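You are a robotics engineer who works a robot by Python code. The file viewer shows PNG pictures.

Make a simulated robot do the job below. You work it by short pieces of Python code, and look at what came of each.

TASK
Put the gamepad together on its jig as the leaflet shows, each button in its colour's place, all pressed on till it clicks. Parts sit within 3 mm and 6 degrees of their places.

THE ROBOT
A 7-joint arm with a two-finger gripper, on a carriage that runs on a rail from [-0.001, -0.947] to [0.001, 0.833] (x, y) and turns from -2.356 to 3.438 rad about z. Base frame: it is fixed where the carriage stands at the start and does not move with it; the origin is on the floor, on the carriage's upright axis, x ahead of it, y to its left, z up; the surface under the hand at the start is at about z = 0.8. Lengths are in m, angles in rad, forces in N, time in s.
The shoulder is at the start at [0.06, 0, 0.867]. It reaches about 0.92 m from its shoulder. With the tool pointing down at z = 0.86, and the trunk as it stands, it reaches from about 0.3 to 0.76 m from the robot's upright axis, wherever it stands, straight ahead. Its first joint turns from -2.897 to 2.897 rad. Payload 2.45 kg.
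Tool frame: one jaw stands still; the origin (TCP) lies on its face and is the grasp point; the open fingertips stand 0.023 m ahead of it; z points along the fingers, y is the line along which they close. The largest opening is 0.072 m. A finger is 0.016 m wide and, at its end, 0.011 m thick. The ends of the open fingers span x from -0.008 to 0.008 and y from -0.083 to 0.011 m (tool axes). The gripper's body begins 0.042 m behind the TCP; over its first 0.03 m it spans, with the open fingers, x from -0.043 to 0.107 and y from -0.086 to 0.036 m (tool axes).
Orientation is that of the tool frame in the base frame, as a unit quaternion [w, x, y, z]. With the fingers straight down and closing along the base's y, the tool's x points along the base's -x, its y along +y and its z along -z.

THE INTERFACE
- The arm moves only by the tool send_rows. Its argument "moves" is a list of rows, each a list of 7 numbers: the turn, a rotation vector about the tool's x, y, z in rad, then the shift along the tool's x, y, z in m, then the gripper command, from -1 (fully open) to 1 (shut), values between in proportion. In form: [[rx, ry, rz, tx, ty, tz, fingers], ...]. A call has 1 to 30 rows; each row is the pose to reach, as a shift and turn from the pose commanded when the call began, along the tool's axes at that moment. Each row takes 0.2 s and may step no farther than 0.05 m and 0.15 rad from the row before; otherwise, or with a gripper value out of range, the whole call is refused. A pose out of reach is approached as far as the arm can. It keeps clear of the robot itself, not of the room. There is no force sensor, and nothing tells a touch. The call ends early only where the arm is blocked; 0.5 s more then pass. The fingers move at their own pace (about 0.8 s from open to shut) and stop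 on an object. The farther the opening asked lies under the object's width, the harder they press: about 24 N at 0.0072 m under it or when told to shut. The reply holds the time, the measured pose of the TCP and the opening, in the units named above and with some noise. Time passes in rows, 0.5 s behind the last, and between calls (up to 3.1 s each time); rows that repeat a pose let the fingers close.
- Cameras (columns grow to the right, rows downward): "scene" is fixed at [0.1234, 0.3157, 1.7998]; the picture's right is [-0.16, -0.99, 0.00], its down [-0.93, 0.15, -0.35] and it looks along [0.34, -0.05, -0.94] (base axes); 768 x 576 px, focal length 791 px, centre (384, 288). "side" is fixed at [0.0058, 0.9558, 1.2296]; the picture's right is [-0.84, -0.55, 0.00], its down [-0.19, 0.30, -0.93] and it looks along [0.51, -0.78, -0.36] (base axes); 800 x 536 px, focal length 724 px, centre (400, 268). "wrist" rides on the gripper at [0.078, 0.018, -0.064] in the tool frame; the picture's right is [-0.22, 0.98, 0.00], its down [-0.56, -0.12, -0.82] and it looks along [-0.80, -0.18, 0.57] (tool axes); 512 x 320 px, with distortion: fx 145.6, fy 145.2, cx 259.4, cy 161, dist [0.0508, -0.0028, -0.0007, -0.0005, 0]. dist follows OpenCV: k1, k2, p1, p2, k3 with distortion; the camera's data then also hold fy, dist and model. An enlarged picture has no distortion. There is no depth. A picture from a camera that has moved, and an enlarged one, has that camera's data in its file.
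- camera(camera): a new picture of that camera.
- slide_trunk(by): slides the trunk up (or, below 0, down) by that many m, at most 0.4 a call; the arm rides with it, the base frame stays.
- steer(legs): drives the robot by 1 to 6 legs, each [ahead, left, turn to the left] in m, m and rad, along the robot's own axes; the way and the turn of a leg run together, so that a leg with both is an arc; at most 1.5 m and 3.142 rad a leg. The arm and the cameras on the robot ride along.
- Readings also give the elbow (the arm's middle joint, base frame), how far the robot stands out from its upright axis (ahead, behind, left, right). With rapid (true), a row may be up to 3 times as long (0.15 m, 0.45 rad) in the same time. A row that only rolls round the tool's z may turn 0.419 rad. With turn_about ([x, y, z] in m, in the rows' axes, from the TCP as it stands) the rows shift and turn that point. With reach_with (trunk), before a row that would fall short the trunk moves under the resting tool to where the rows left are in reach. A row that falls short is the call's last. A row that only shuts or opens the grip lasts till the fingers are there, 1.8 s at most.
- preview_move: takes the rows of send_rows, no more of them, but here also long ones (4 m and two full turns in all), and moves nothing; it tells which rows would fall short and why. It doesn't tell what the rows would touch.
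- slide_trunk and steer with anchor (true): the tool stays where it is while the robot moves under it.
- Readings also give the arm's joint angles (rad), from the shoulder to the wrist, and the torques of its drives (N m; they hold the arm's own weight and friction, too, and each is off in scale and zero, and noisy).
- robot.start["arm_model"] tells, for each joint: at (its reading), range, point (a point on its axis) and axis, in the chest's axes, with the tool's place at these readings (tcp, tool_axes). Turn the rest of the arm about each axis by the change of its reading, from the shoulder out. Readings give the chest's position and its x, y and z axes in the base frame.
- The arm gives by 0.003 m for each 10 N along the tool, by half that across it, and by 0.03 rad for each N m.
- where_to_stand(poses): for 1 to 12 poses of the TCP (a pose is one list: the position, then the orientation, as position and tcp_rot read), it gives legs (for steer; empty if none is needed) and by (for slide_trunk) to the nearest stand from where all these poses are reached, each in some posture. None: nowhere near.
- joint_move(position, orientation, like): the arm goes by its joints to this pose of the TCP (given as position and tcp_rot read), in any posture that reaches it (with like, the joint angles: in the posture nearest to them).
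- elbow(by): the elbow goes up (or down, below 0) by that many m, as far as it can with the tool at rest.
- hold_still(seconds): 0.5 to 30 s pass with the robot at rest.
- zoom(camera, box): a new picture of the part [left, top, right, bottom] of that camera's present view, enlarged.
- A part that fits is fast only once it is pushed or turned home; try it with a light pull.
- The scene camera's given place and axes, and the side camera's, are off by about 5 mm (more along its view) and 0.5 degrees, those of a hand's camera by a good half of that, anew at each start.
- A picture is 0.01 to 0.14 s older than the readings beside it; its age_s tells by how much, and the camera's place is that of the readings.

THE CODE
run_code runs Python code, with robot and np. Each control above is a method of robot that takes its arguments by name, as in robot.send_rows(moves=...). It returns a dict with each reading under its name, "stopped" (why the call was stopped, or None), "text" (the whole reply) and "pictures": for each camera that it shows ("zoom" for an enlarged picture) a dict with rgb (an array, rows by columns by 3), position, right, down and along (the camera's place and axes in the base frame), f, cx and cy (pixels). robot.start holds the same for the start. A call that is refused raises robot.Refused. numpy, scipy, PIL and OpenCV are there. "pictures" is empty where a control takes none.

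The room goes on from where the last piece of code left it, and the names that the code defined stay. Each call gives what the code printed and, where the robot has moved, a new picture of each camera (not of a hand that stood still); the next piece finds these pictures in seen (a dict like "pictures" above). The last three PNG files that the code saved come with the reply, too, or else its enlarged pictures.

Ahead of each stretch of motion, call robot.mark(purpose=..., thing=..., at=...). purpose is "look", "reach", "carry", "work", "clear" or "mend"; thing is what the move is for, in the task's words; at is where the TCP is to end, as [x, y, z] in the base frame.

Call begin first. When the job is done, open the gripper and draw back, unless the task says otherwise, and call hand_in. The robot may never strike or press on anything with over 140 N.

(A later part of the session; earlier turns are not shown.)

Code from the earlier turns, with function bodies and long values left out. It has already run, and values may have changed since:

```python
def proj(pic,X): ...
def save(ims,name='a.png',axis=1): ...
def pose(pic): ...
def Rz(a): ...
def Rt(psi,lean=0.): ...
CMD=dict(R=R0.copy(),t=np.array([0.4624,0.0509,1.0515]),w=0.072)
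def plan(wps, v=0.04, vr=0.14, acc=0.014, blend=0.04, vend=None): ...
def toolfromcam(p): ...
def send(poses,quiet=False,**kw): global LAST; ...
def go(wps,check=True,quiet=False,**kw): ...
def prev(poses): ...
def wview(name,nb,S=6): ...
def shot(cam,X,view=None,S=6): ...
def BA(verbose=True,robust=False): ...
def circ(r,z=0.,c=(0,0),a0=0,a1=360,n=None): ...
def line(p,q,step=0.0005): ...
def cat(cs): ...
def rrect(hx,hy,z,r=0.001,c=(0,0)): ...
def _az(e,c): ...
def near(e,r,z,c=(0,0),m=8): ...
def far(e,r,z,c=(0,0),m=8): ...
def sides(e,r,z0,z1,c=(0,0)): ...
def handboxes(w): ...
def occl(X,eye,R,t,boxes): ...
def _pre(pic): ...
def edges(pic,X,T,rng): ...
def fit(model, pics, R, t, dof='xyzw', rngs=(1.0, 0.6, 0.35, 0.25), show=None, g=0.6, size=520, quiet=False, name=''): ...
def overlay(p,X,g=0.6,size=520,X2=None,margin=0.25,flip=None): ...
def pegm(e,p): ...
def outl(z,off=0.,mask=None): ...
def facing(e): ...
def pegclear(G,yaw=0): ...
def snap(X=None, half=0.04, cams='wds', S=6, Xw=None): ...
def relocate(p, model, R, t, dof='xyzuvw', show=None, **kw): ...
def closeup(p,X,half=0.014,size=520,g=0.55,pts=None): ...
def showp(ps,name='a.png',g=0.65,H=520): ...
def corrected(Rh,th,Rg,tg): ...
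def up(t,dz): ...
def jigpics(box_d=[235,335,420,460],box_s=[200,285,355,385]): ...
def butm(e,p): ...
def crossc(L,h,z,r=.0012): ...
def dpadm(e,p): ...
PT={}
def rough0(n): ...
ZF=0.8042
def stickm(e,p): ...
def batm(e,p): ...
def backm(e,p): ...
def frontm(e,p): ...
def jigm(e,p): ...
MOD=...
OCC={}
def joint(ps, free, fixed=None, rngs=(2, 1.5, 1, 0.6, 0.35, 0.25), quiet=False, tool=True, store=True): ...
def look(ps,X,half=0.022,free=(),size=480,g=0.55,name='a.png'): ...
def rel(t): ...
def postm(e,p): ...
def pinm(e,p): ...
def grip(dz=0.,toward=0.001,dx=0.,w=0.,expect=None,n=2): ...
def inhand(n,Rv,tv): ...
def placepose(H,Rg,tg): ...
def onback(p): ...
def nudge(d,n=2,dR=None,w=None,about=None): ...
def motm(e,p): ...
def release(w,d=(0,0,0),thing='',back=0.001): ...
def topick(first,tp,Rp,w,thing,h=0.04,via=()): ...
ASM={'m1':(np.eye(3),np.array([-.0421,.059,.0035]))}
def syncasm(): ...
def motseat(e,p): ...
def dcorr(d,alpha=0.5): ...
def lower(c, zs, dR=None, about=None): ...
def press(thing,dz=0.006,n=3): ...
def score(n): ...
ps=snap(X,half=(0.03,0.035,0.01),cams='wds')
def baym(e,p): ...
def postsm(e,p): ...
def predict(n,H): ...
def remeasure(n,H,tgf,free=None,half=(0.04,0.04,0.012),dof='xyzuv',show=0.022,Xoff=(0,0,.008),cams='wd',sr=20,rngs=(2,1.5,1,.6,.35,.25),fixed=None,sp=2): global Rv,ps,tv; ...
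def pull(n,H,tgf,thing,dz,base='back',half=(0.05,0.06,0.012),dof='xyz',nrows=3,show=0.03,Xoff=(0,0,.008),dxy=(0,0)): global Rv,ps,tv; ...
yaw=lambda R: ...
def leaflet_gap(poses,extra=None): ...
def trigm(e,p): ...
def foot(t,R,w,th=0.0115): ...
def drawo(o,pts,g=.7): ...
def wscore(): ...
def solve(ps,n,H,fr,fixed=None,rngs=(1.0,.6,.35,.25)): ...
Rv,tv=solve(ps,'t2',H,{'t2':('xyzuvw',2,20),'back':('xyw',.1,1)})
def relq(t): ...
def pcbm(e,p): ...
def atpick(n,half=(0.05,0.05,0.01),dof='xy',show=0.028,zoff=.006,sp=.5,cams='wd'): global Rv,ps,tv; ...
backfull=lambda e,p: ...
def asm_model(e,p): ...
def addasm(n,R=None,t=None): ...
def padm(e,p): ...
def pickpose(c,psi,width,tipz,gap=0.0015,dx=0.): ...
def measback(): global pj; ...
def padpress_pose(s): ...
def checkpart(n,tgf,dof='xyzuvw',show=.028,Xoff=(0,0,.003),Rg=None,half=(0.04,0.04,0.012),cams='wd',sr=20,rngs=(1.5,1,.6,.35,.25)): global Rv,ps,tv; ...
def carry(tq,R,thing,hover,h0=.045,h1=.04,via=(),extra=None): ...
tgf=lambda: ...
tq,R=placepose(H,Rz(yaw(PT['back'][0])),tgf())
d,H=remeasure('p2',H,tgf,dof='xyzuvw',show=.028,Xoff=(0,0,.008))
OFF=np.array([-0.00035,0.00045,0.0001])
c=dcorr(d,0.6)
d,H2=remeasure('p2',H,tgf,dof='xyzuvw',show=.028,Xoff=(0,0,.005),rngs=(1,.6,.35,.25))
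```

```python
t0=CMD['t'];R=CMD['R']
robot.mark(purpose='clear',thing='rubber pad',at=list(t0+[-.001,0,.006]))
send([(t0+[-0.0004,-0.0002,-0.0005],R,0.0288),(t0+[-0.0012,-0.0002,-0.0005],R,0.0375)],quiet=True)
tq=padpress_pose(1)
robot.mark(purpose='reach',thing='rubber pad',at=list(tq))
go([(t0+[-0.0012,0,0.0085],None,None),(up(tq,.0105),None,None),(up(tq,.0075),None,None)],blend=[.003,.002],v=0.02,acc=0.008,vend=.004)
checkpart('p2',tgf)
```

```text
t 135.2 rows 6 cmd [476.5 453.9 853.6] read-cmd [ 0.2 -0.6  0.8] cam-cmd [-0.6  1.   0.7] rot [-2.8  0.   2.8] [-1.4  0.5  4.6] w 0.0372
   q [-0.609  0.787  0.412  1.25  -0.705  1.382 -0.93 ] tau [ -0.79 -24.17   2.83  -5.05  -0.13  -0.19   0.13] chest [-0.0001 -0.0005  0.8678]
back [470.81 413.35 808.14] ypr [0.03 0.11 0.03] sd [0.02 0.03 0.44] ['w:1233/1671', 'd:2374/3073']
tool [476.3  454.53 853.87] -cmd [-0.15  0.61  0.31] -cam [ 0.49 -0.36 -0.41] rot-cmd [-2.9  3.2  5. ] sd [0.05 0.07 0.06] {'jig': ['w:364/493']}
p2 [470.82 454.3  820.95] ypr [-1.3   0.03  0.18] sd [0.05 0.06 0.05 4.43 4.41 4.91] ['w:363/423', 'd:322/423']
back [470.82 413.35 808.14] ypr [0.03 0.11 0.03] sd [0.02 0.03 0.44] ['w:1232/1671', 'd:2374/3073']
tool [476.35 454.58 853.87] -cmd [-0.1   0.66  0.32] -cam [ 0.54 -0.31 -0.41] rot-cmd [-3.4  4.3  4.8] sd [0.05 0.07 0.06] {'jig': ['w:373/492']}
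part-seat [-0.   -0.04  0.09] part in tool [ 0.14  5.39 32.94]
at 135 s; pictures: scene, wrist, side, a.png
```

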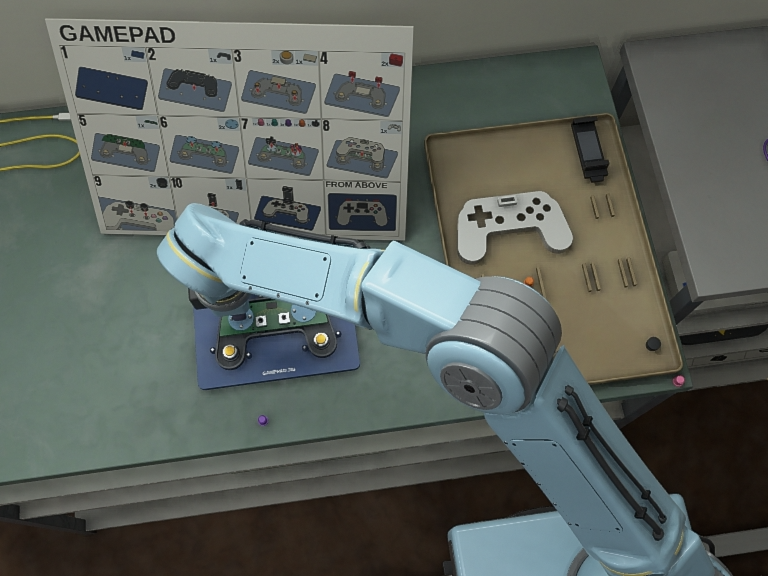

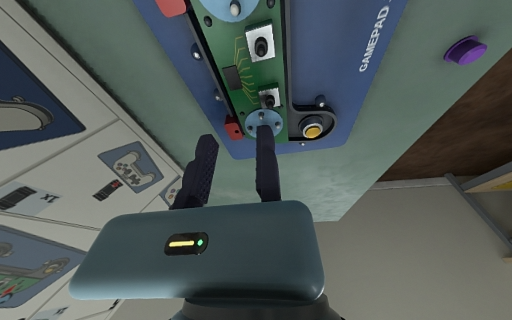

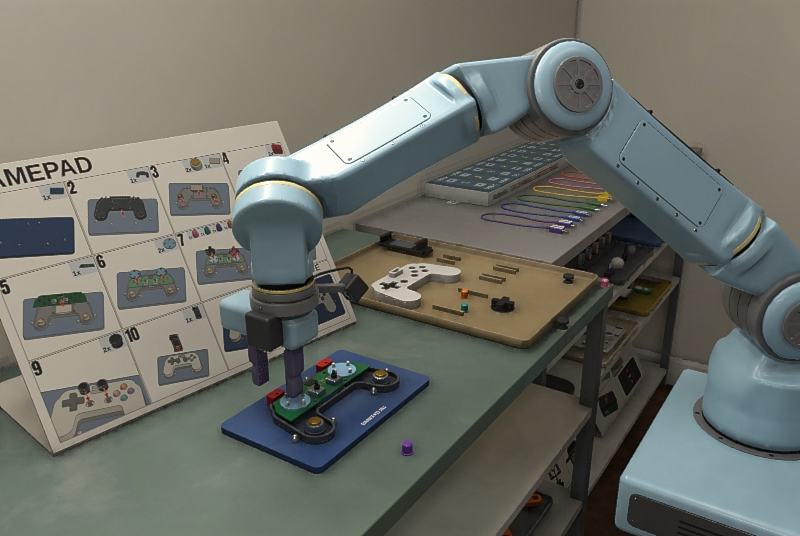

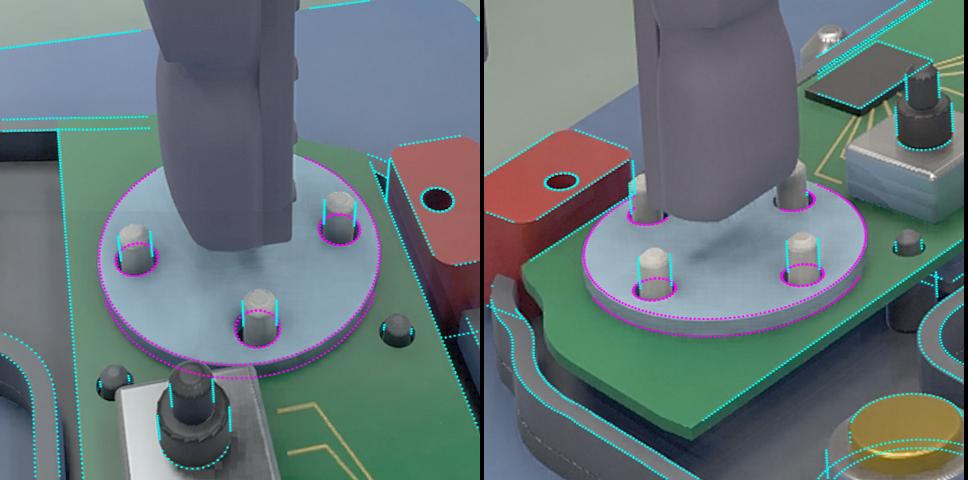

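```python
robot.mark(purpose='work',thing='rubber pad',at=list(up(CMD['t'],-.0138)))
lower([0,0],[-3,-6,-9,-12,-13.8])
checkpart('p2',tgf)
addasm('p2')
def butm(e,p):
    cs=[circ(.0038,.012),sides(e,.0052,.002,.0103),near(e,.0066,0.),near(e,.0066,.0015),near(e,.0052,.0015),sides(e,.0066,.0002,.0013)]
    return cat(cs)
for n in('pink','teal','purple','orange'):
    MOD[n]=butm; OCC[n]=[((-.0046,.0046),(-.003,.003),(0,.0115)),((-.003,.003),(-.0046,.0046),(0,.0115))]
tp,Rp=pickpose(PT['pink'][1],0,0.0104,PT['pink'][1][2]+0.0064,gap=.0018,dx=0.001)
t0=CMD['t']
print(prev([(up(t0,.055),CMD['R'],.03),(up(tp,.045),Rp,.02),(tp,Rp,.02)]))
e=topick([(up(t0,.055),None,None)],tp,Rp,0.0155,'pink button',h=0.045)
measback()
atpick('pink',show=.02,half=(0.045,0.05,0.01))
```

```text
t 136.4 rows 5 cmd [476.5 453.9 839.8] read-cmd [-1.2 -1.   6.5] cam-cmd [-0.3 -0.3  6.8] rot [-0.  -2.8  2.8] [ 1.7 -2.2  2.8] w 0.0372
   q [-0.609  0.792  0.412  1.267 -0.7    1.351 -0.911] tau [ -0.39 -15.68   1.91  -1.92   0.08  -0.22   0.11] chest [-0.0005 -0.0011  0.868 ]
back [470.83 413.38 808.14] ypr [0.04 0.11 0.03] sd [0.02 0.03 0.45] ['w:1314/1723', 'd:2368/3061']
tool [475.08 453.87 846.51] -cmd [-1.37 -0.05  6.76] -cam [-1.04  0.22 -0.06] rot-cmd [-0.8 -1.2  2.9] sd [0.04 0.06 0.06] {'jig': ['w:251/474']}
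p2 [470.85 454.46 820.77] ypr [-1.4  -0.08  0.17] sd [0.05 0.07 0.05 5.33 4.36 5.31] ['w:362/416', 'd:275/384']
back [470.83 413.38 808.14] ypr [0.04 0.11 0.03] sd [0.02 0.03 0.45] ['w:1313/1722', 'd:2360/3060']
tool [475.1  453.9  846.51] -cmd [-1.36 -0.02  6.75] -cam [-1.03  0.25 -0.06] rot-cmd [-1.1 -0.8  2.9] sd [0.04 0.06 0.06] {'jig': ['w:273/473']}
part-seat [ 0.02  0.08 -0.09] part in tool [-0.6   4.27 25.73]
every row is in reach
t 141.8 rows 25 cmd [313.4 -90.9 829.8] read-cmd [-0.8  1.6 -0.1] cam-cmd [-1.   2.7 -0.6] rot [2. 0. 0.] [ 1.4 -0.5  2.8] w 0.0156
   q [ 0.237  0.075 -0.11   2.527 -0.141  0.627 -0.525] tau [-0.4  -7.75 -0.08 -3.3  -0.02 -0.04  0.1 ] chest [-0.     -0.0006  0.8677]
back t [470.82 413.38 808.15] ypr [-0.01  0.09  0.03] n [4086, 4545] med 0.075 inl 0.8 sd [0.01 0.01 0.02 0.3  0.49 0.24]
tool [312.89 -89.   829.75] -cmd [-0.55  1.85 -0.05] -cam [ 0.41 -0.81  0.53] rot-cmd [ 1.5 -0.8  2.5] sd [0.2  0.08 0.2 ] {'pink': ['w:182/191'], 's1': ['w:107/131']}
pink [314.64 -97.16 800.39] ypr [0. 0. 0.] sd [0.18 0.16] ['w:181/191', 'd:10/10']
tool [312.9  -89.   829.74] -cmd [-0.54  1.85 -0.05] -cam [ 0.42 -0.81  0.53] rot-cmd [ 1.6 -0.8  2.5] sd [0.39 0.12 0.28] {'s1': ['w:107/131']}
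inhand [-1.7  -8.2  29.33] tip above base 6.35
at 142 s; pictures: scene, wrist, side, a.png
```

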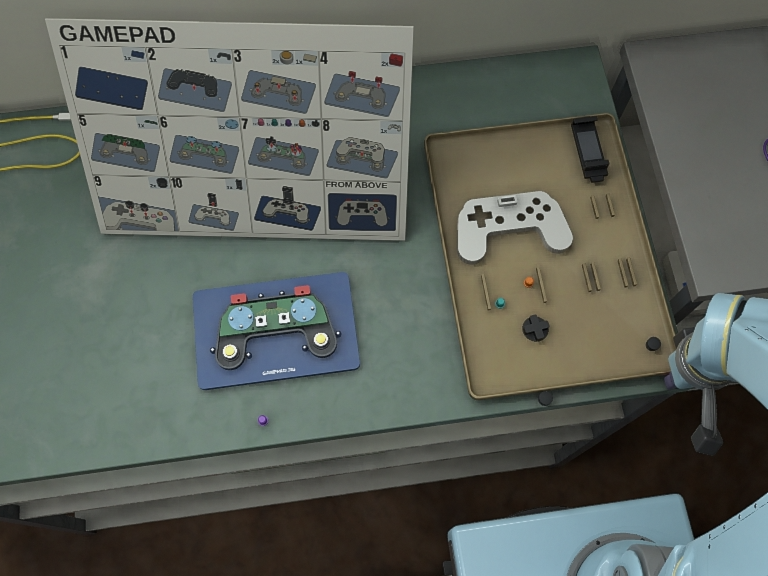

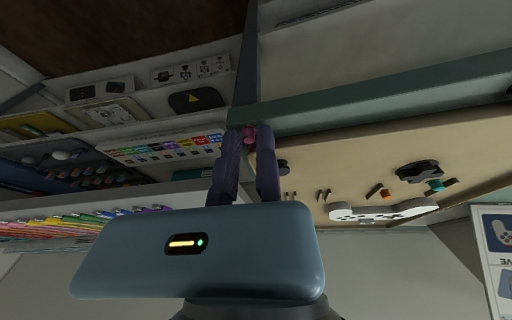

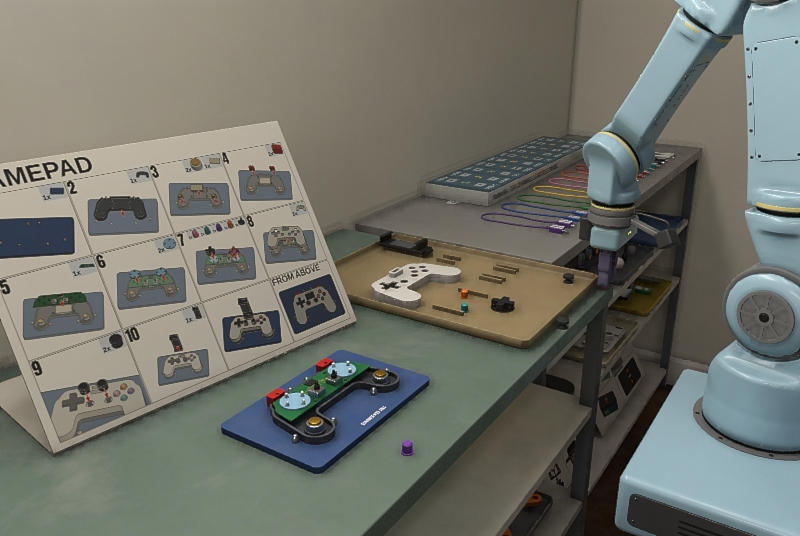

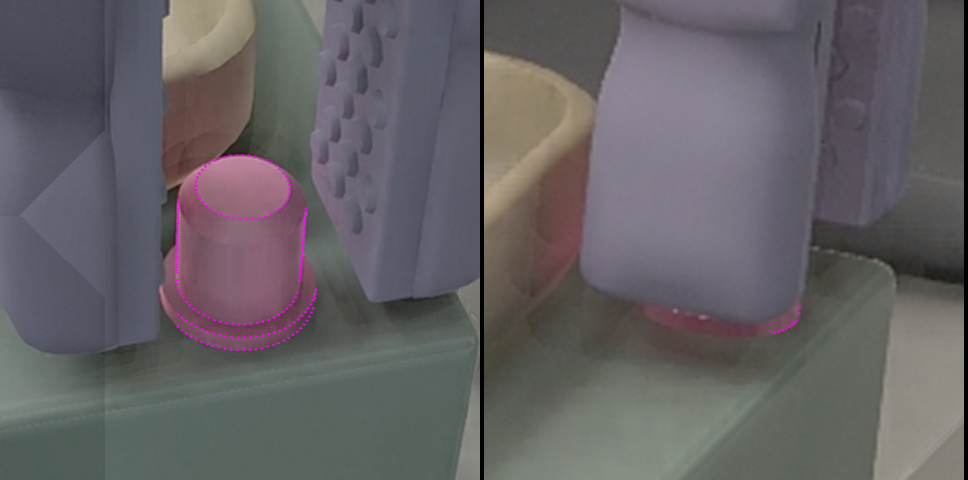

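```python
ASM['p2']=(Rz(-1.35),np.array([0,.041,.0127]))
H=inhand('pink',Rv,tv)
grip(toward=0.0025,dx=-0.0008,expect=0.0104)
BZ=0.0151
tgf=lambda:onback((0,-.029,BZ))
R=Rt(90); H=(R.T,np.array([-0.0009,-0.0043,H[1][2]])); tq=tgf()-R@H[1]-OFF
carry(tq,R,'pink button',0.0075,h0=.055,h1=.035)
d,H=remeasure('pink',H,tgf,dof='xyzuv',show=.018,Xoff=(0,0,.009))
```

```text
t 142.7 rows 3 cmd [314.2 -93.4 829.8] read-cmd [ 0.2  0.5 -0.5] cam-cmd [-1.   0.7  0.4] rot [2. 0. 0.] [ 0.2 -1.3  1.3] w 0.0086
   q [ 0.243  0.079 -0.113  2.52  -0.141  0.628 -0.534] tau [-0.55 -8.29  0.   -3.12 -0.01 -0.08  0.12] chest [-0.0001 -0.0006  0.8677]
t 147.5 rows 22 cmd [466.9 383.  860. ] read-cmd [0.2 1.4 0.7] cam-cmd [ 0.8 -0.2  0.1] rot [ 1.4  1.4 -5.7] [ 0.5  1.2 -4.4] w 0.0086
   q [-0.48   0.642  0.435  1.517 -0.632  1.232 -0.923] tau [ -0.17 -21.06   2.77  -4.9   -0.02  -0.11   0.08] chest [-0.0001 -0.0006  0.8677]
pink [471.16 384.25 830.42] ypr [-0.13  0.    0.19] sd [ 0.13  0.12  0.07 12.89 14.5 ] ['w:98/105', 'd:117/134']
back [470.82 413.4  808.15] ypr [-0.01  0.09  0.03] sd [0.02 0.03 0.51] ['w:1913/2471', 'd:2617/3316']
tool [466.84 383.46 860.05] -cmd [-0.05  0.43  0.08] -cam [-0.82  0.6  -0.06] rot-cmd [ 1.   5.  -1.6] sd [0.05 0.06 0.08] {'jig': ['w:197/322']}
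OFF [ 0.32 -0.14  7.18] inhand [-0.77 -4.47 29.61]
at 147 s; pictures: scene, wrist, side, a.png
```

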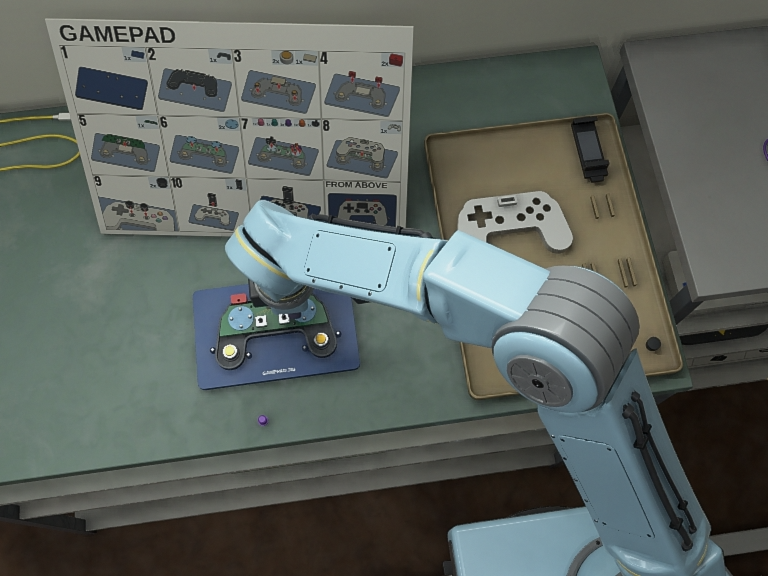

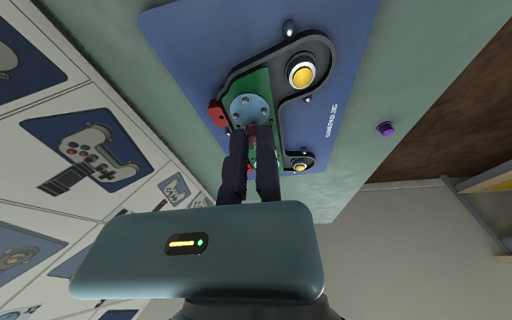

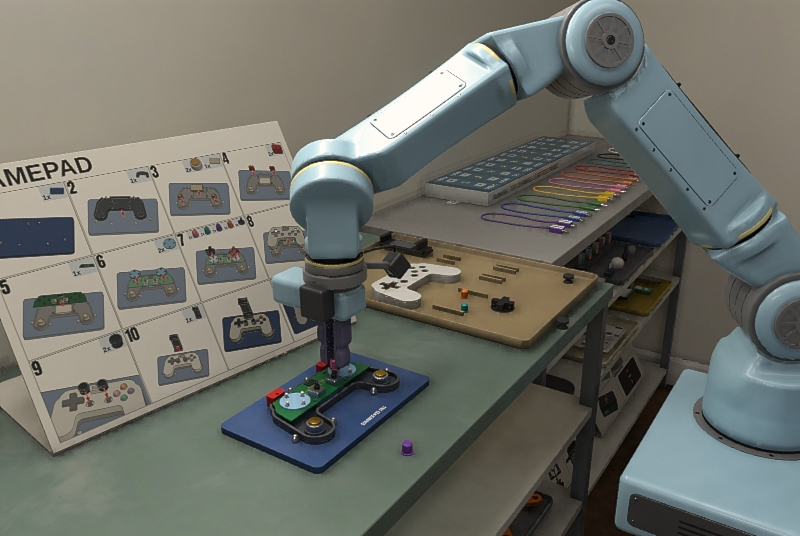

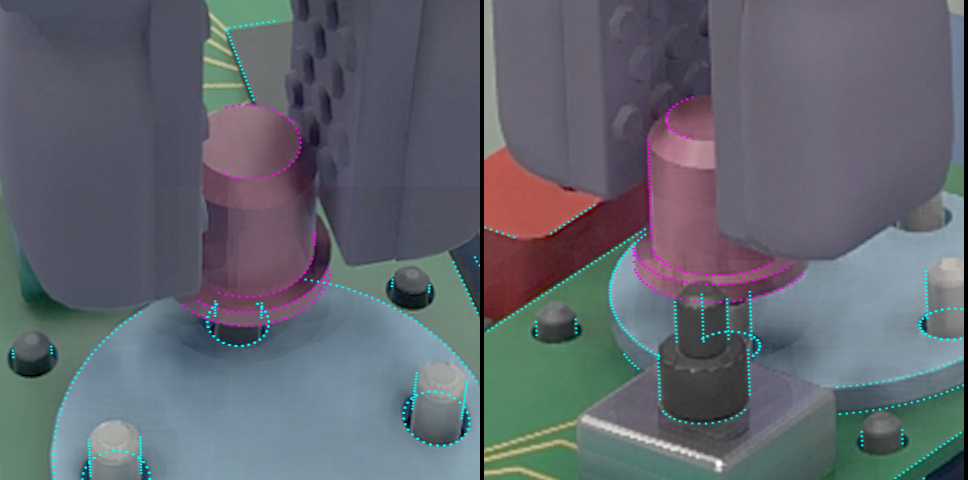

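```python
import inspect
c=dcorr(d,0.6); print(c*1000)
robot.mark(purpose='carry',thing='pink button',at=list(up(CMD['t'],-.0072)))
lower(c,[-0.8,-2.5,-4.8,-7.0])
d,H=remeasure('pink',H,tgf,dof='xyz')
print((tv-CMD['t'])*1000)
```

```text
[-0.1368  0.1287 -7.1919]
t 148.4 rows 4 cmd [466.7 383.2 853. ] read-cmd [-0.8 -0.9  2.3] cam-cmd [0.3 0.6 2.1] rot [ 1.4  1.4 -5.7] [ 1.9  0.6 -6. ] w 0.0086
   q [-0.482  0.648  0.433  1.527 -0.632  1.213 -0.911] tau [ -0.54 -19.4    2.41  -3.97   0.06  -0.1    0.12] chest [-0.0002 -0.0007  0.8678]
pink [470.38 384.41 824.77] ypr [-0.23 -0.15  0.22] sd [0.08 0.08 0.08] ['w:99/103', 'd:89/125']
back [470.72 413.37 808.15] ypr [-0.1   0.09  0.03] sd [0.02 0.03 0.52] ['w:1858/2297', 'd:2504/3196']
tool [466.02 383.57 854.42] -cmd [-0.73  0.42  1.45] -cam [-1.01 -0.14 -0.61] rot-cmd [ 1.   4.7 -2.4] sd [0.05 0.06 0.08] {'jig': ['w:256/321']}
OFF [-0.31  0.05  1.53] inhand [-0.82 -4.5  29.63]
[-0.7255  0.4161  1.452 ]
at 148 s; pictures: scene, wrist, side, a.png
```

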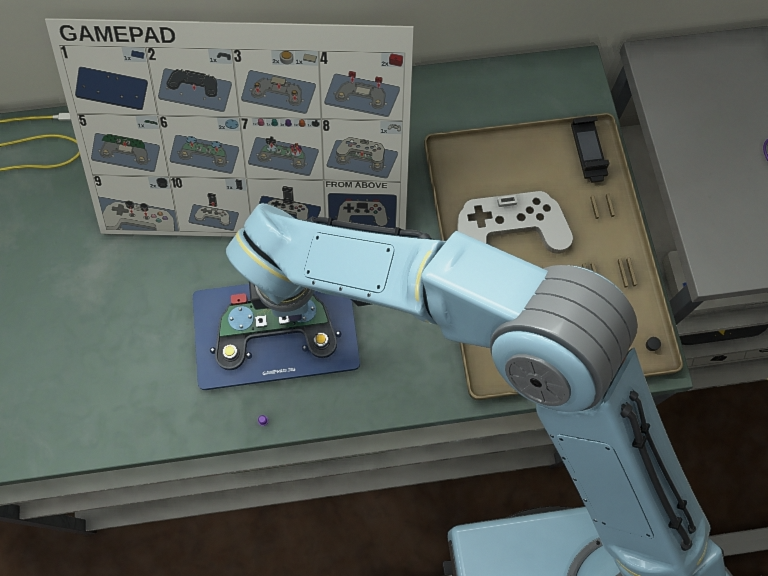

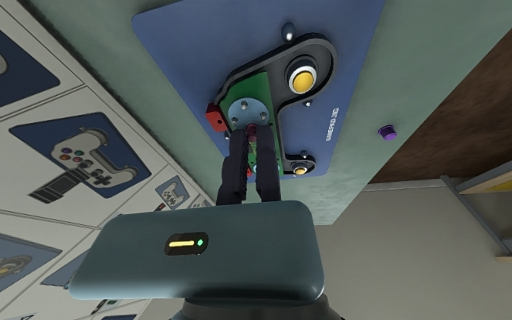

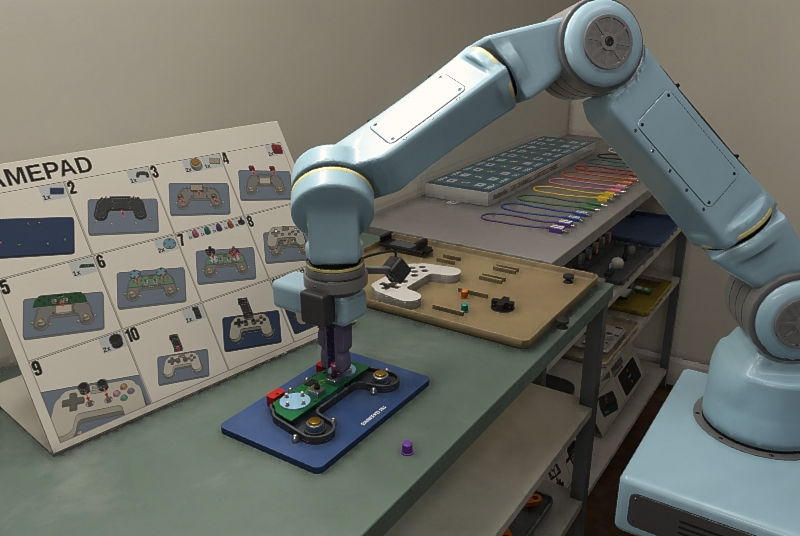

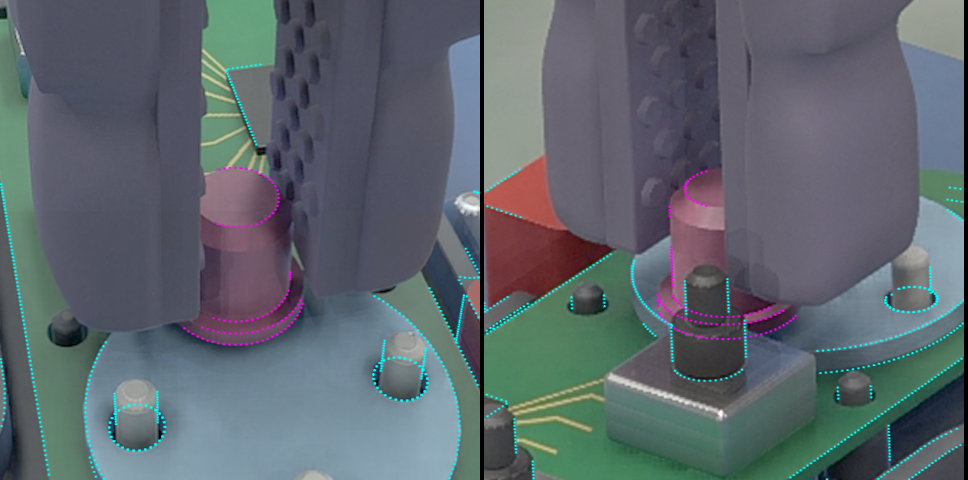

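```python
press('pink button',0.0055)
d,H=remeasure('pink',H,tgf,dof='xyz')
print((tv-CMD['t'])*1000)
```

```text
t 149.2 rows 3 cmd [466.7 383.2 847.5] read-cmd [ 0.6 -0.5  5.4] cam-cmd [ 0.8 -0.6  5.8] rot [ 5.7 -0.  -4.2] [ 6.2 -1.1 -3.5] w 0.0086
   q [-0.478  0.648  0.433  1.531 -0.628  1.203 -0.909] tau [  0.23 -14.88   1.12  -2.21  -0.24   0.08   0.13] chest [-0.0004 -0.0008  0.8679]
pink [470.75 384.31 823.58] ypr [-0.25 -0.35  0.49] sd [0.08 0.08 0.07] ['w:99/105', 'd:95/134']
back [470.7  413.35 808.15] ypr [-0.13  0.09  0.03] sd [0.02 0.03 0.51] ['w:1964/2448', 'd:2436/3173']
tool [466.5  383.41 853.17] -cmd [-0.25  0.26  5.7 ] -cam [-1.05  0.88 -0.13] rot-cmd [ 5.   2.9 -2.4] sd [0.05 0.06 0.07] {'jig': ['w:258/329']}
OFF [ 0.09 -0.04  0.34] inhand [-0.76 -4.34 29.59]
[-0.2523  0.2559  5.7021]
at 149 s; pictures: scene, wrist, side, a.png
```

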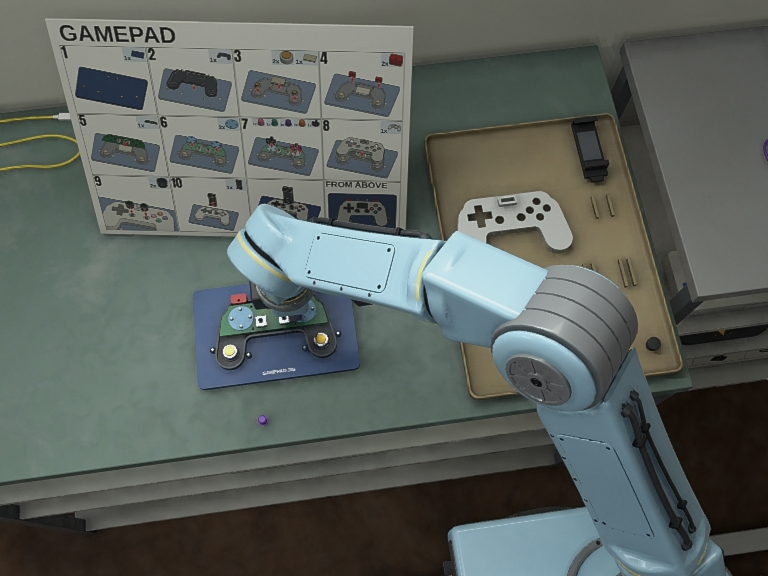

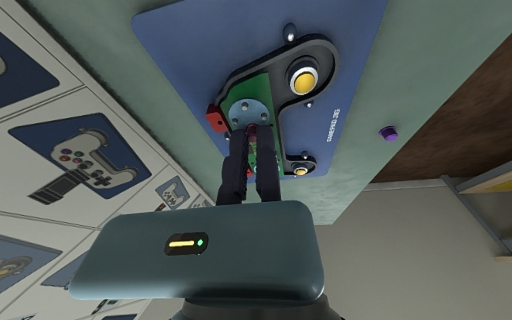

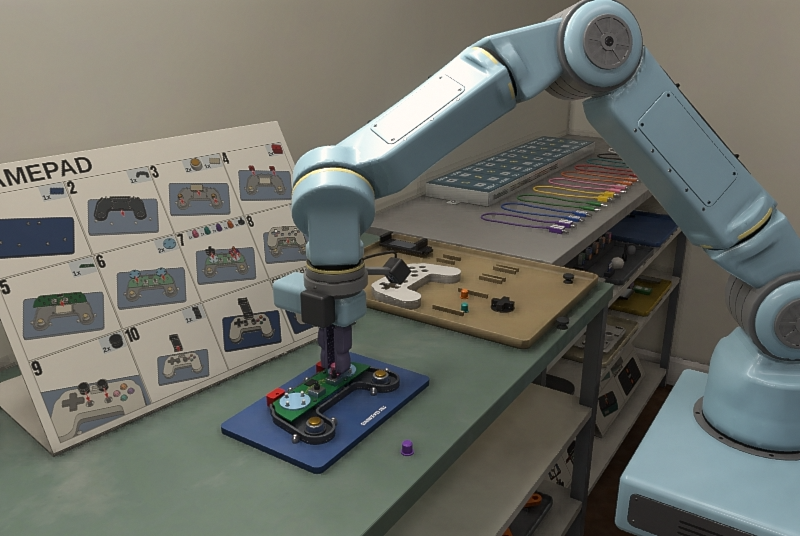

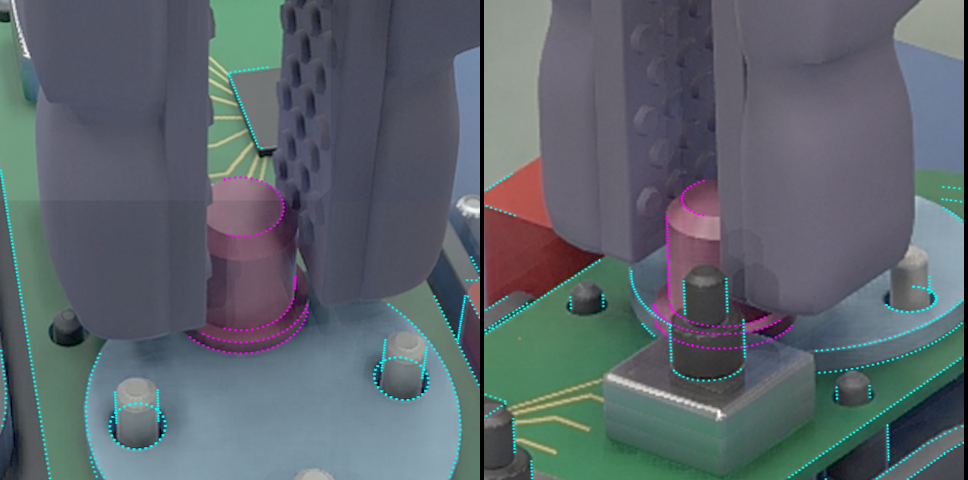

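```python
pull('pink',H,tgf,'pink button',(tv[2]-CMD['t'][2])+0.0018)
```

```text
t 150.2 rows 3 cmd [466.7 383.2 855. ] read-cmd [-0.8 -2.1 -0.2] cam-cmd [-0.7 -0.7  0.7] rot [ 0.   2.8 -2.8] [-0.3  2.1 -2.7] w 0.0086
   q [-0.478  0.646  0.433  1.529 -0.63   1.215 -0.915] tau [ -0.7  -21.93   2.67  -5.07  -0.2   -0.04   0.09] chest [-0.0001 -0.0006  0.8677]
pink [470.53 383.24 825.33] ypr [-0.3  -0.22  0.22] sd [0.08 0.08 0.08] ['w:100/104', 'd:105/134']
back [470.74 412.15 809.56] ypr [-0.47 -0.26 -0.53] sd [0.03 0.04 0.03 0.47 0.69 0.51] ['w:2566/3073', 'd:2531/3201']
tool [466.31 382.46 854.97] -cmd [-0.44 -0.69 -0.01] -cam [ 0.24  0.03 -0.67] rot-cmd [ 0.   6.9 -2.8] sd [0.05 0.05 0.05] {'jig': ['w:543/723']}
hand rose 1.79 part rose 1.75 part-seat before [ 0.09 -0.04  0.34] after [ 0.11 -0.05  0.41]
at 150 s; pictures: scene, wrist, side, a.png
```

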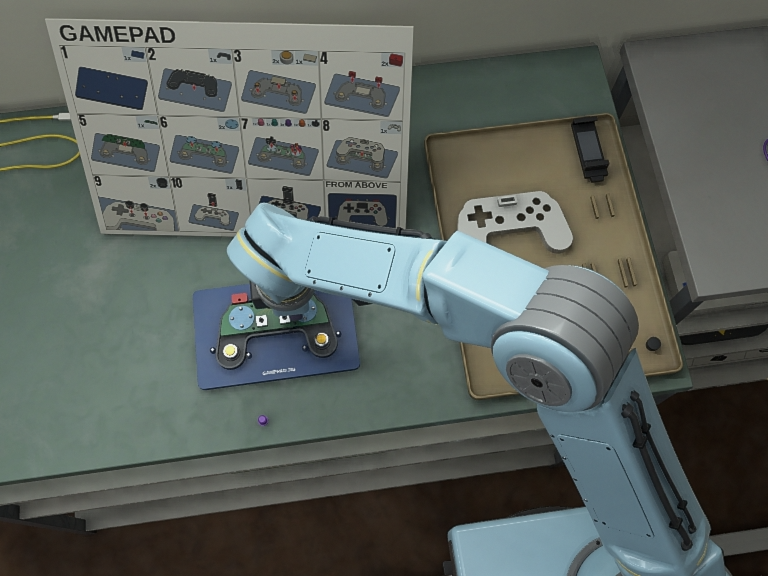

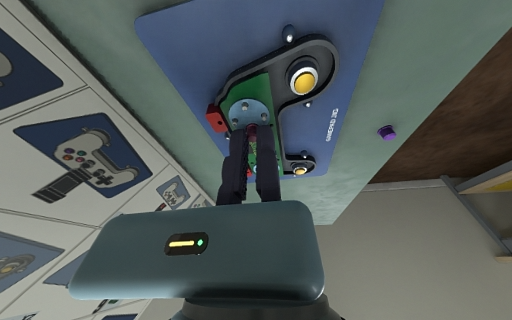

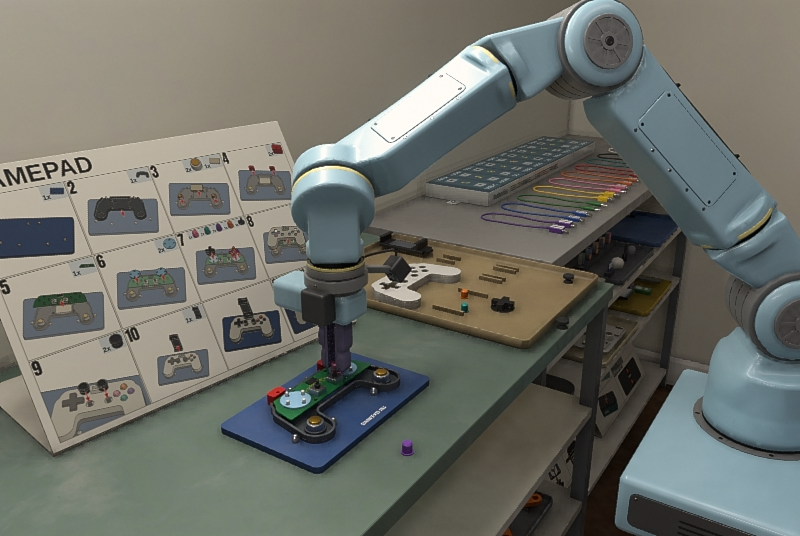

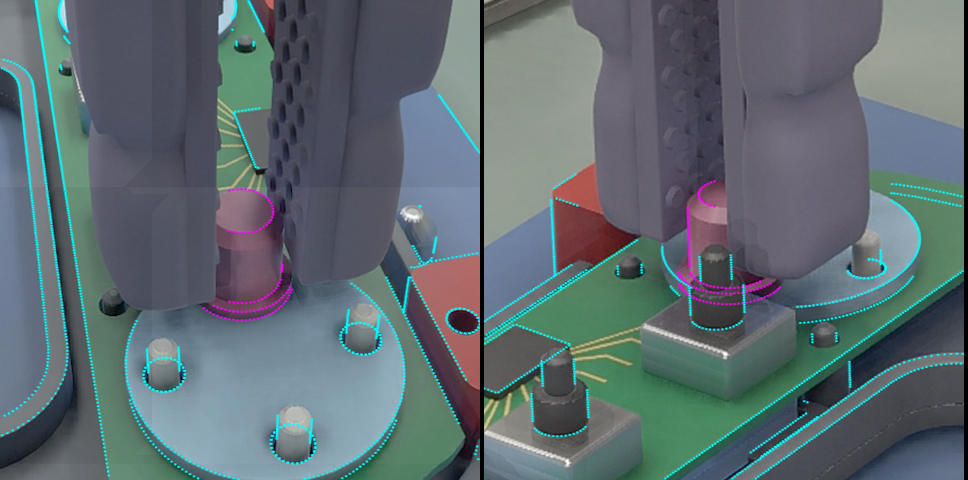

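```python
BZ=0.0154
addasm('pink',np.eye(3),(0,-.029,BZ)); syncasm()
print(PT['teal'][1]*1000)
tp,Rp=pickpose(PT['teal'][1],90,0.0104,ZF+0.0064,gap=.0018)
first=release(0.0148,d=(0.0002,0.0008,-0.0017),thing='pink button')
topick(first,tp,Rp,0.0155,'teal button',h=0.045)
pj=measback()
atpick('teal',half=(0.03,0.03,0.01))
```

```text
[449.9344 112.4546 804.2134]
t 154.9 rows 18 cmd [442.7 111.8 833.6] read-cmd [-0.7 -0.8 -0.5] cam-cmd [0.  1.5 0. ] rot [ 0.   2.8 -2.8] [ 0.6  2.2 -3.8] w 0.0147
   q [ 0.049  0.339  0.4    2.138 -0.414  0.815 -1.295] tau [ -0.54 -13.87   1.16  -3.78   0.05  -0.24   0.13] chest [-0.0001 -0.0006  0.8677]
back t [470.81 413.48 808.13] ypr [0.21 0.1  0.05] n [3993, 4591] med 0.079 inl 0.79 sd [0.01 0.01 0.02 0.3  0.47 0.25]
tool [441.92 112.49 833.5 ] -cmd [-0.81  0.73 -0.1 ] -cam [-0.83 -0.78 -0.1 ] rot-cmd [ 0.1  2.4 -3.7] sd [0.09 0.14 0.18] {'orange': ['w:67/78'], 'teal': ['w:180/193'], 'dpad': ['w:20/28'], 'front': ['w:6/11']}
teal [449.98 112.54 804.21] ypr [0. 0. 0.] sd [0.08 0.11] ['w:183/193', 'd:124/169']
tool [441.95 112.52 833.54] -cmd [-0.78  0.76 -0.06] -cam [-0.8  -0.75 -0.06] rot-cmd [-0.   2.5 -3.7] sd [0.14 0.16 0.24] {'orange': ['w:69/77'], 'dpad': ['w:20/28'], 'front': ['w:6/11']}
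inhand [-0.05 -8.1  29.31] tip above base 6.33
at 155 s; pictures: scene, wrist, side, a.png
```

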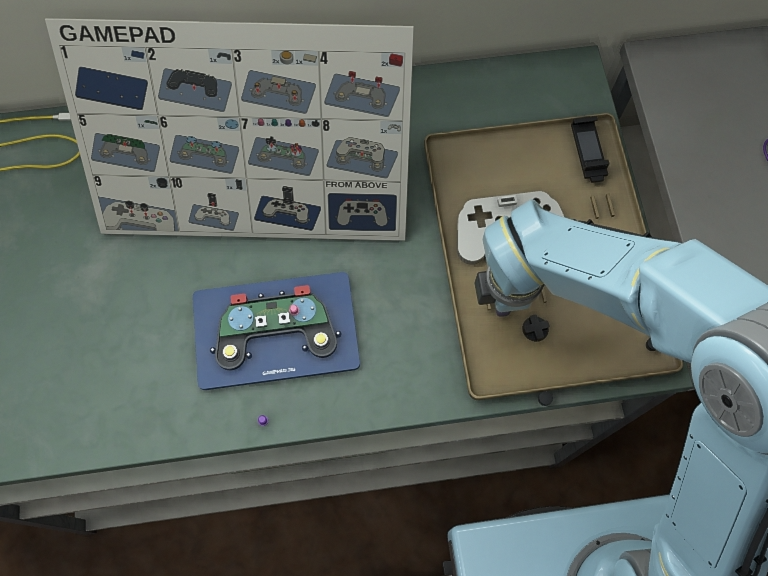

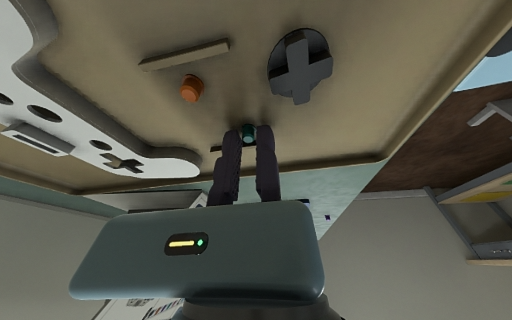

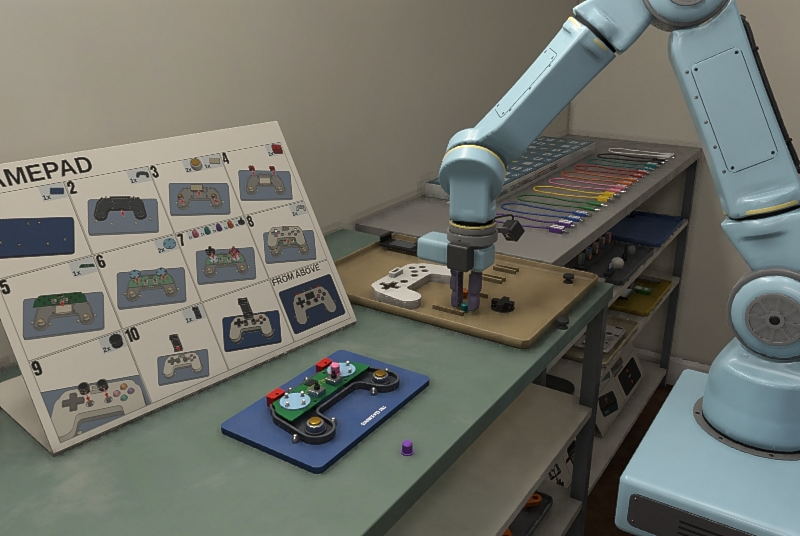

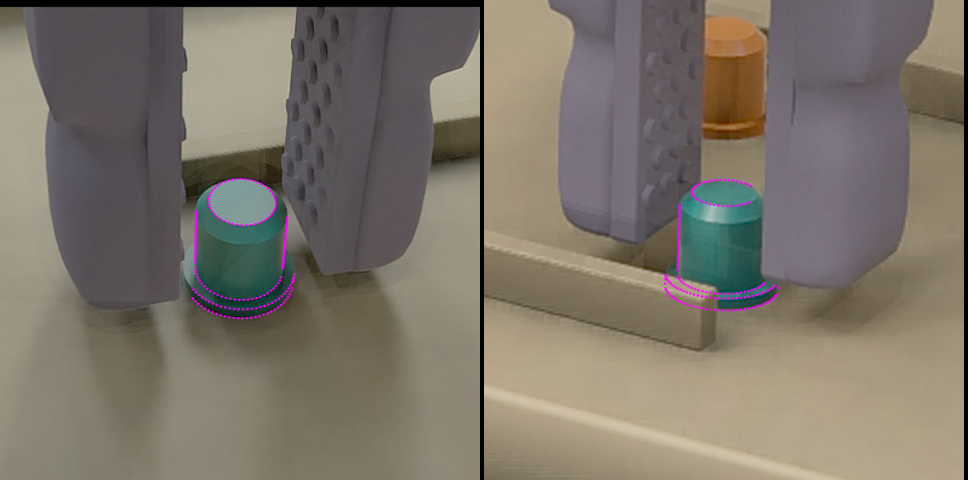

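```python
z1=robot.zoom(camera='scene',box=[322,176,412,240])['pictures']['zoom']['rgb']
z2=robot.zoom(camera='scene',box=[240,112,330,180])['pictures']['zoom']['rgb']
from PIL import Image
h=max(z1.shape[0],z2.shape[0])
im=np.zeros((h,z1.shape[1]+z2.shape[1],3),np.uint8); im[:z1.shape[0],:z1.shape[1]]=z1; im[:z2.shape[0],z1.shape[1]:]=z2
Image.fromarray(im).save('a.png')
```

```text
at 155 s; pictures: a.png
```

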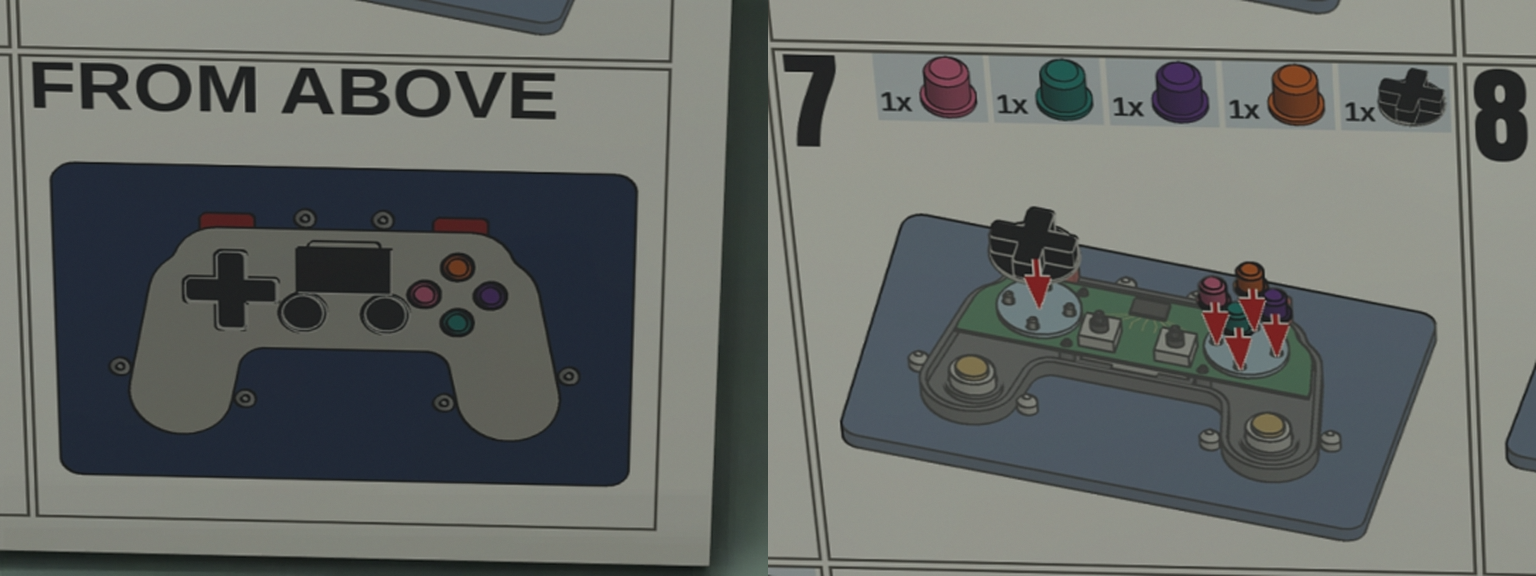

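```python
grip(toward=0.0026,expect=0.0104)
n='teal'
H=(Rt(90).T,np.array([-0.1,-4.45,29.4])/1000)
tgf=lambda:onback((-.012,-.041,BZ))
R=Rt(50); tq=tgf()-R@H[1]-OFF
carry(tq,R,'teal button',0.0070)
d,H=remeasure(n,H,tgf,dof='xyz')
print((tv-CMD['t'])*1000)
```

```text
t 155.7 rows 3 cmd [445.3 111.8 833.6] read-cmd [-1.6 -1.1 -1.3] cam-cmd [-0.7  0.4 -0.6] rot [ 0.   2.8 -2.8] [ 1.4  1.4 -3.5] w 0.0091
   q [ 0.047  0.344  0.4    2.129 -0.415  0.82  -1.295] tau [ -0.34 -14.25   1.41  -3.99   0.02  -0.19   0.09] chest [-0.0001 -0.0006  0.8677]
t 159.2 rows 16 cmd [455.9 374.8 859.8] read-cmd [-2.2  0.2  0.3] cam-cmd [-1.8  1.3  1. ] rot [3.6 1.7 1. ] [ 4.8  1.1 -0.5] w 0.0091
   q [-0.555  0.59   0.309  1.58  -0.52   1.173 -0.271] tau [ -0.11 -20.91   1.76  -4.54   0.02  -0.13   0.13] chest [-0.0001 -0.0006  0.8677]
teal [457.33 372.71 831.29] ypr [-40.     0.24   0.08] sd [0.21 0.14 0.25] ['w:111/115', 'd:3/5']
back [470.82 413.49 808.13] ypr [0.23 0.1  0.05] sd [0.02 0.03 0.48] ['w:2060/2854', 'd:2509/3183']
tool [454.41 375.84 860.12] -cmd [-1.46  1.09  0.3 ] -cam [ 0.33 -0.26 -0.74] rot-cmd [3.4 2.8 0.1] sd [0.04 0.04 0.06] {'jig': ['w:243/307']}
OFF [-1.68  0.28  7.77] inhand [ 0.55 -4.38 28.82]
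[-1.4617  1.0873  0.3018]
at 159 s; pictures: scene, wrist, side, a.png
```

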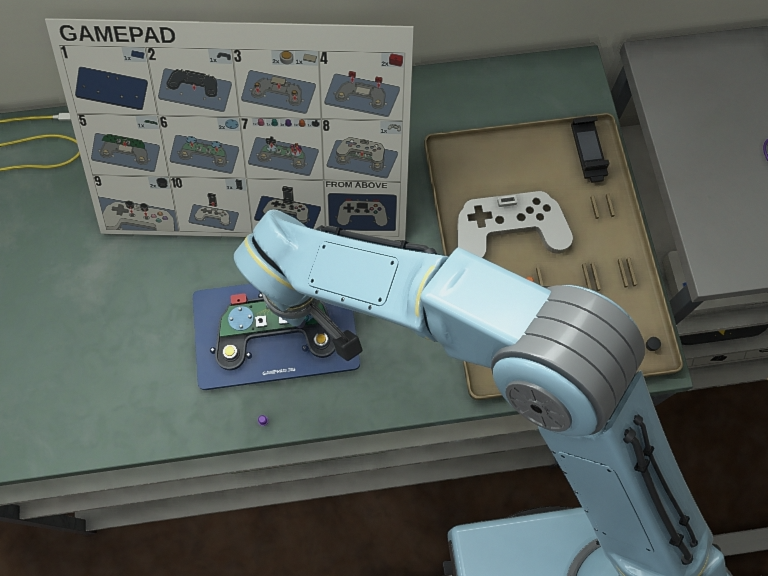

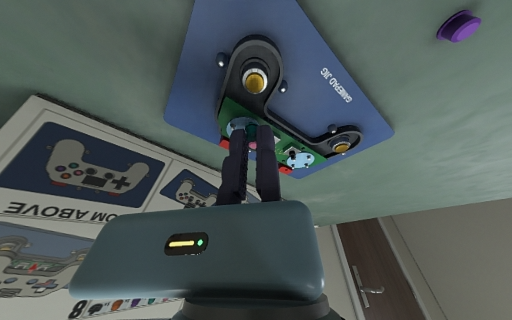

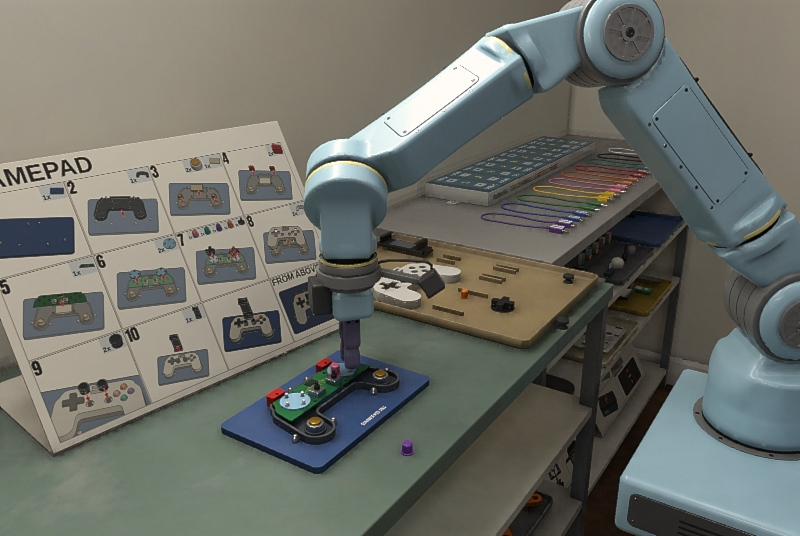

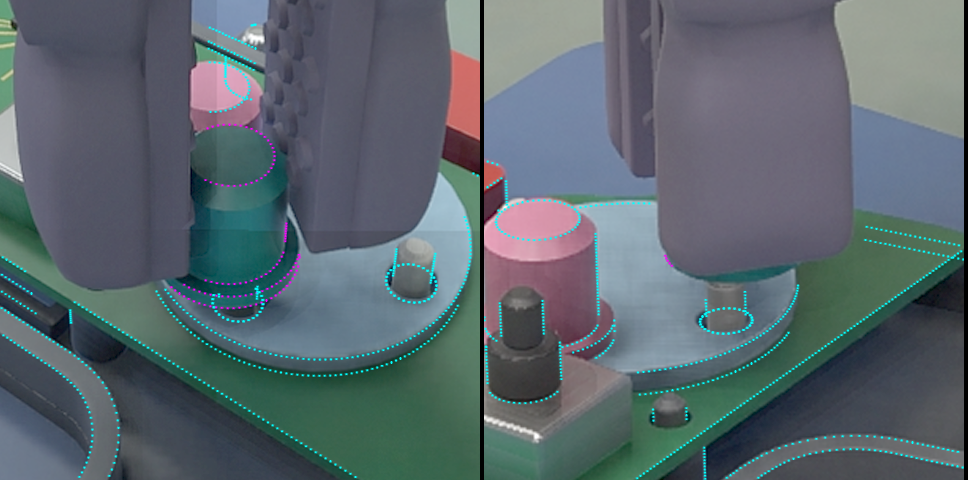

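```python
def rayfit(n,r=.0066,z=0.,ks=np.arange(-2.5,2.6,.1),show=0.009):
    pw,pd=ps[0],ps[1]; R,t=PT[n]; ew=pose(pw)[1]; ed=pose(pd)[1]
    ray=t+[0,0,.005]-ew; ray/=np.linalg.norm(ray); out=[]
    P,T=cat([near((ed-t)@R,r,z)])
    for k in ks:
        X=P@R.T+t+ray*k/1000; mm=np.median((X-ed)@pose(pd)[0][:,2])/pd['f']*1000
        U,N,ok,s_=edges(pd,X,T@R.T,max(.3/mm,1.5)); e=((proj(pd,X)-U)*N).sum(1)*mm
        out.append((round(k,1),int((ok&(np.abs(e)<.1)).sum()),round(float(np.median(np.abs(e[ok]))) if ok.sum() else 9,3)))
    print(len(P),[o for o in out if o[1]>=max(o[1] for o in out)*0.6]); kb=max(out,key=lambda o:o[1])[0]
    save([closeup(pd,t,show,700,pts=[P@R.T+t,P@R.T+t+ray*kb/1000]),closeup(pd,t,show,700)],'a.png'); return ray,kb
ray,kb=rayfit('teal'); print(ray,kb)
```

```text
37 [(np.float64(-0.1), 22, 0.072), (np.float64(0.0), 29, 0.023), (np.float64(0.1), 27, 0.062)]
[ 0.5771  0.3931 -0.7158] 0.0
at 159 s; pictures: a.png
```

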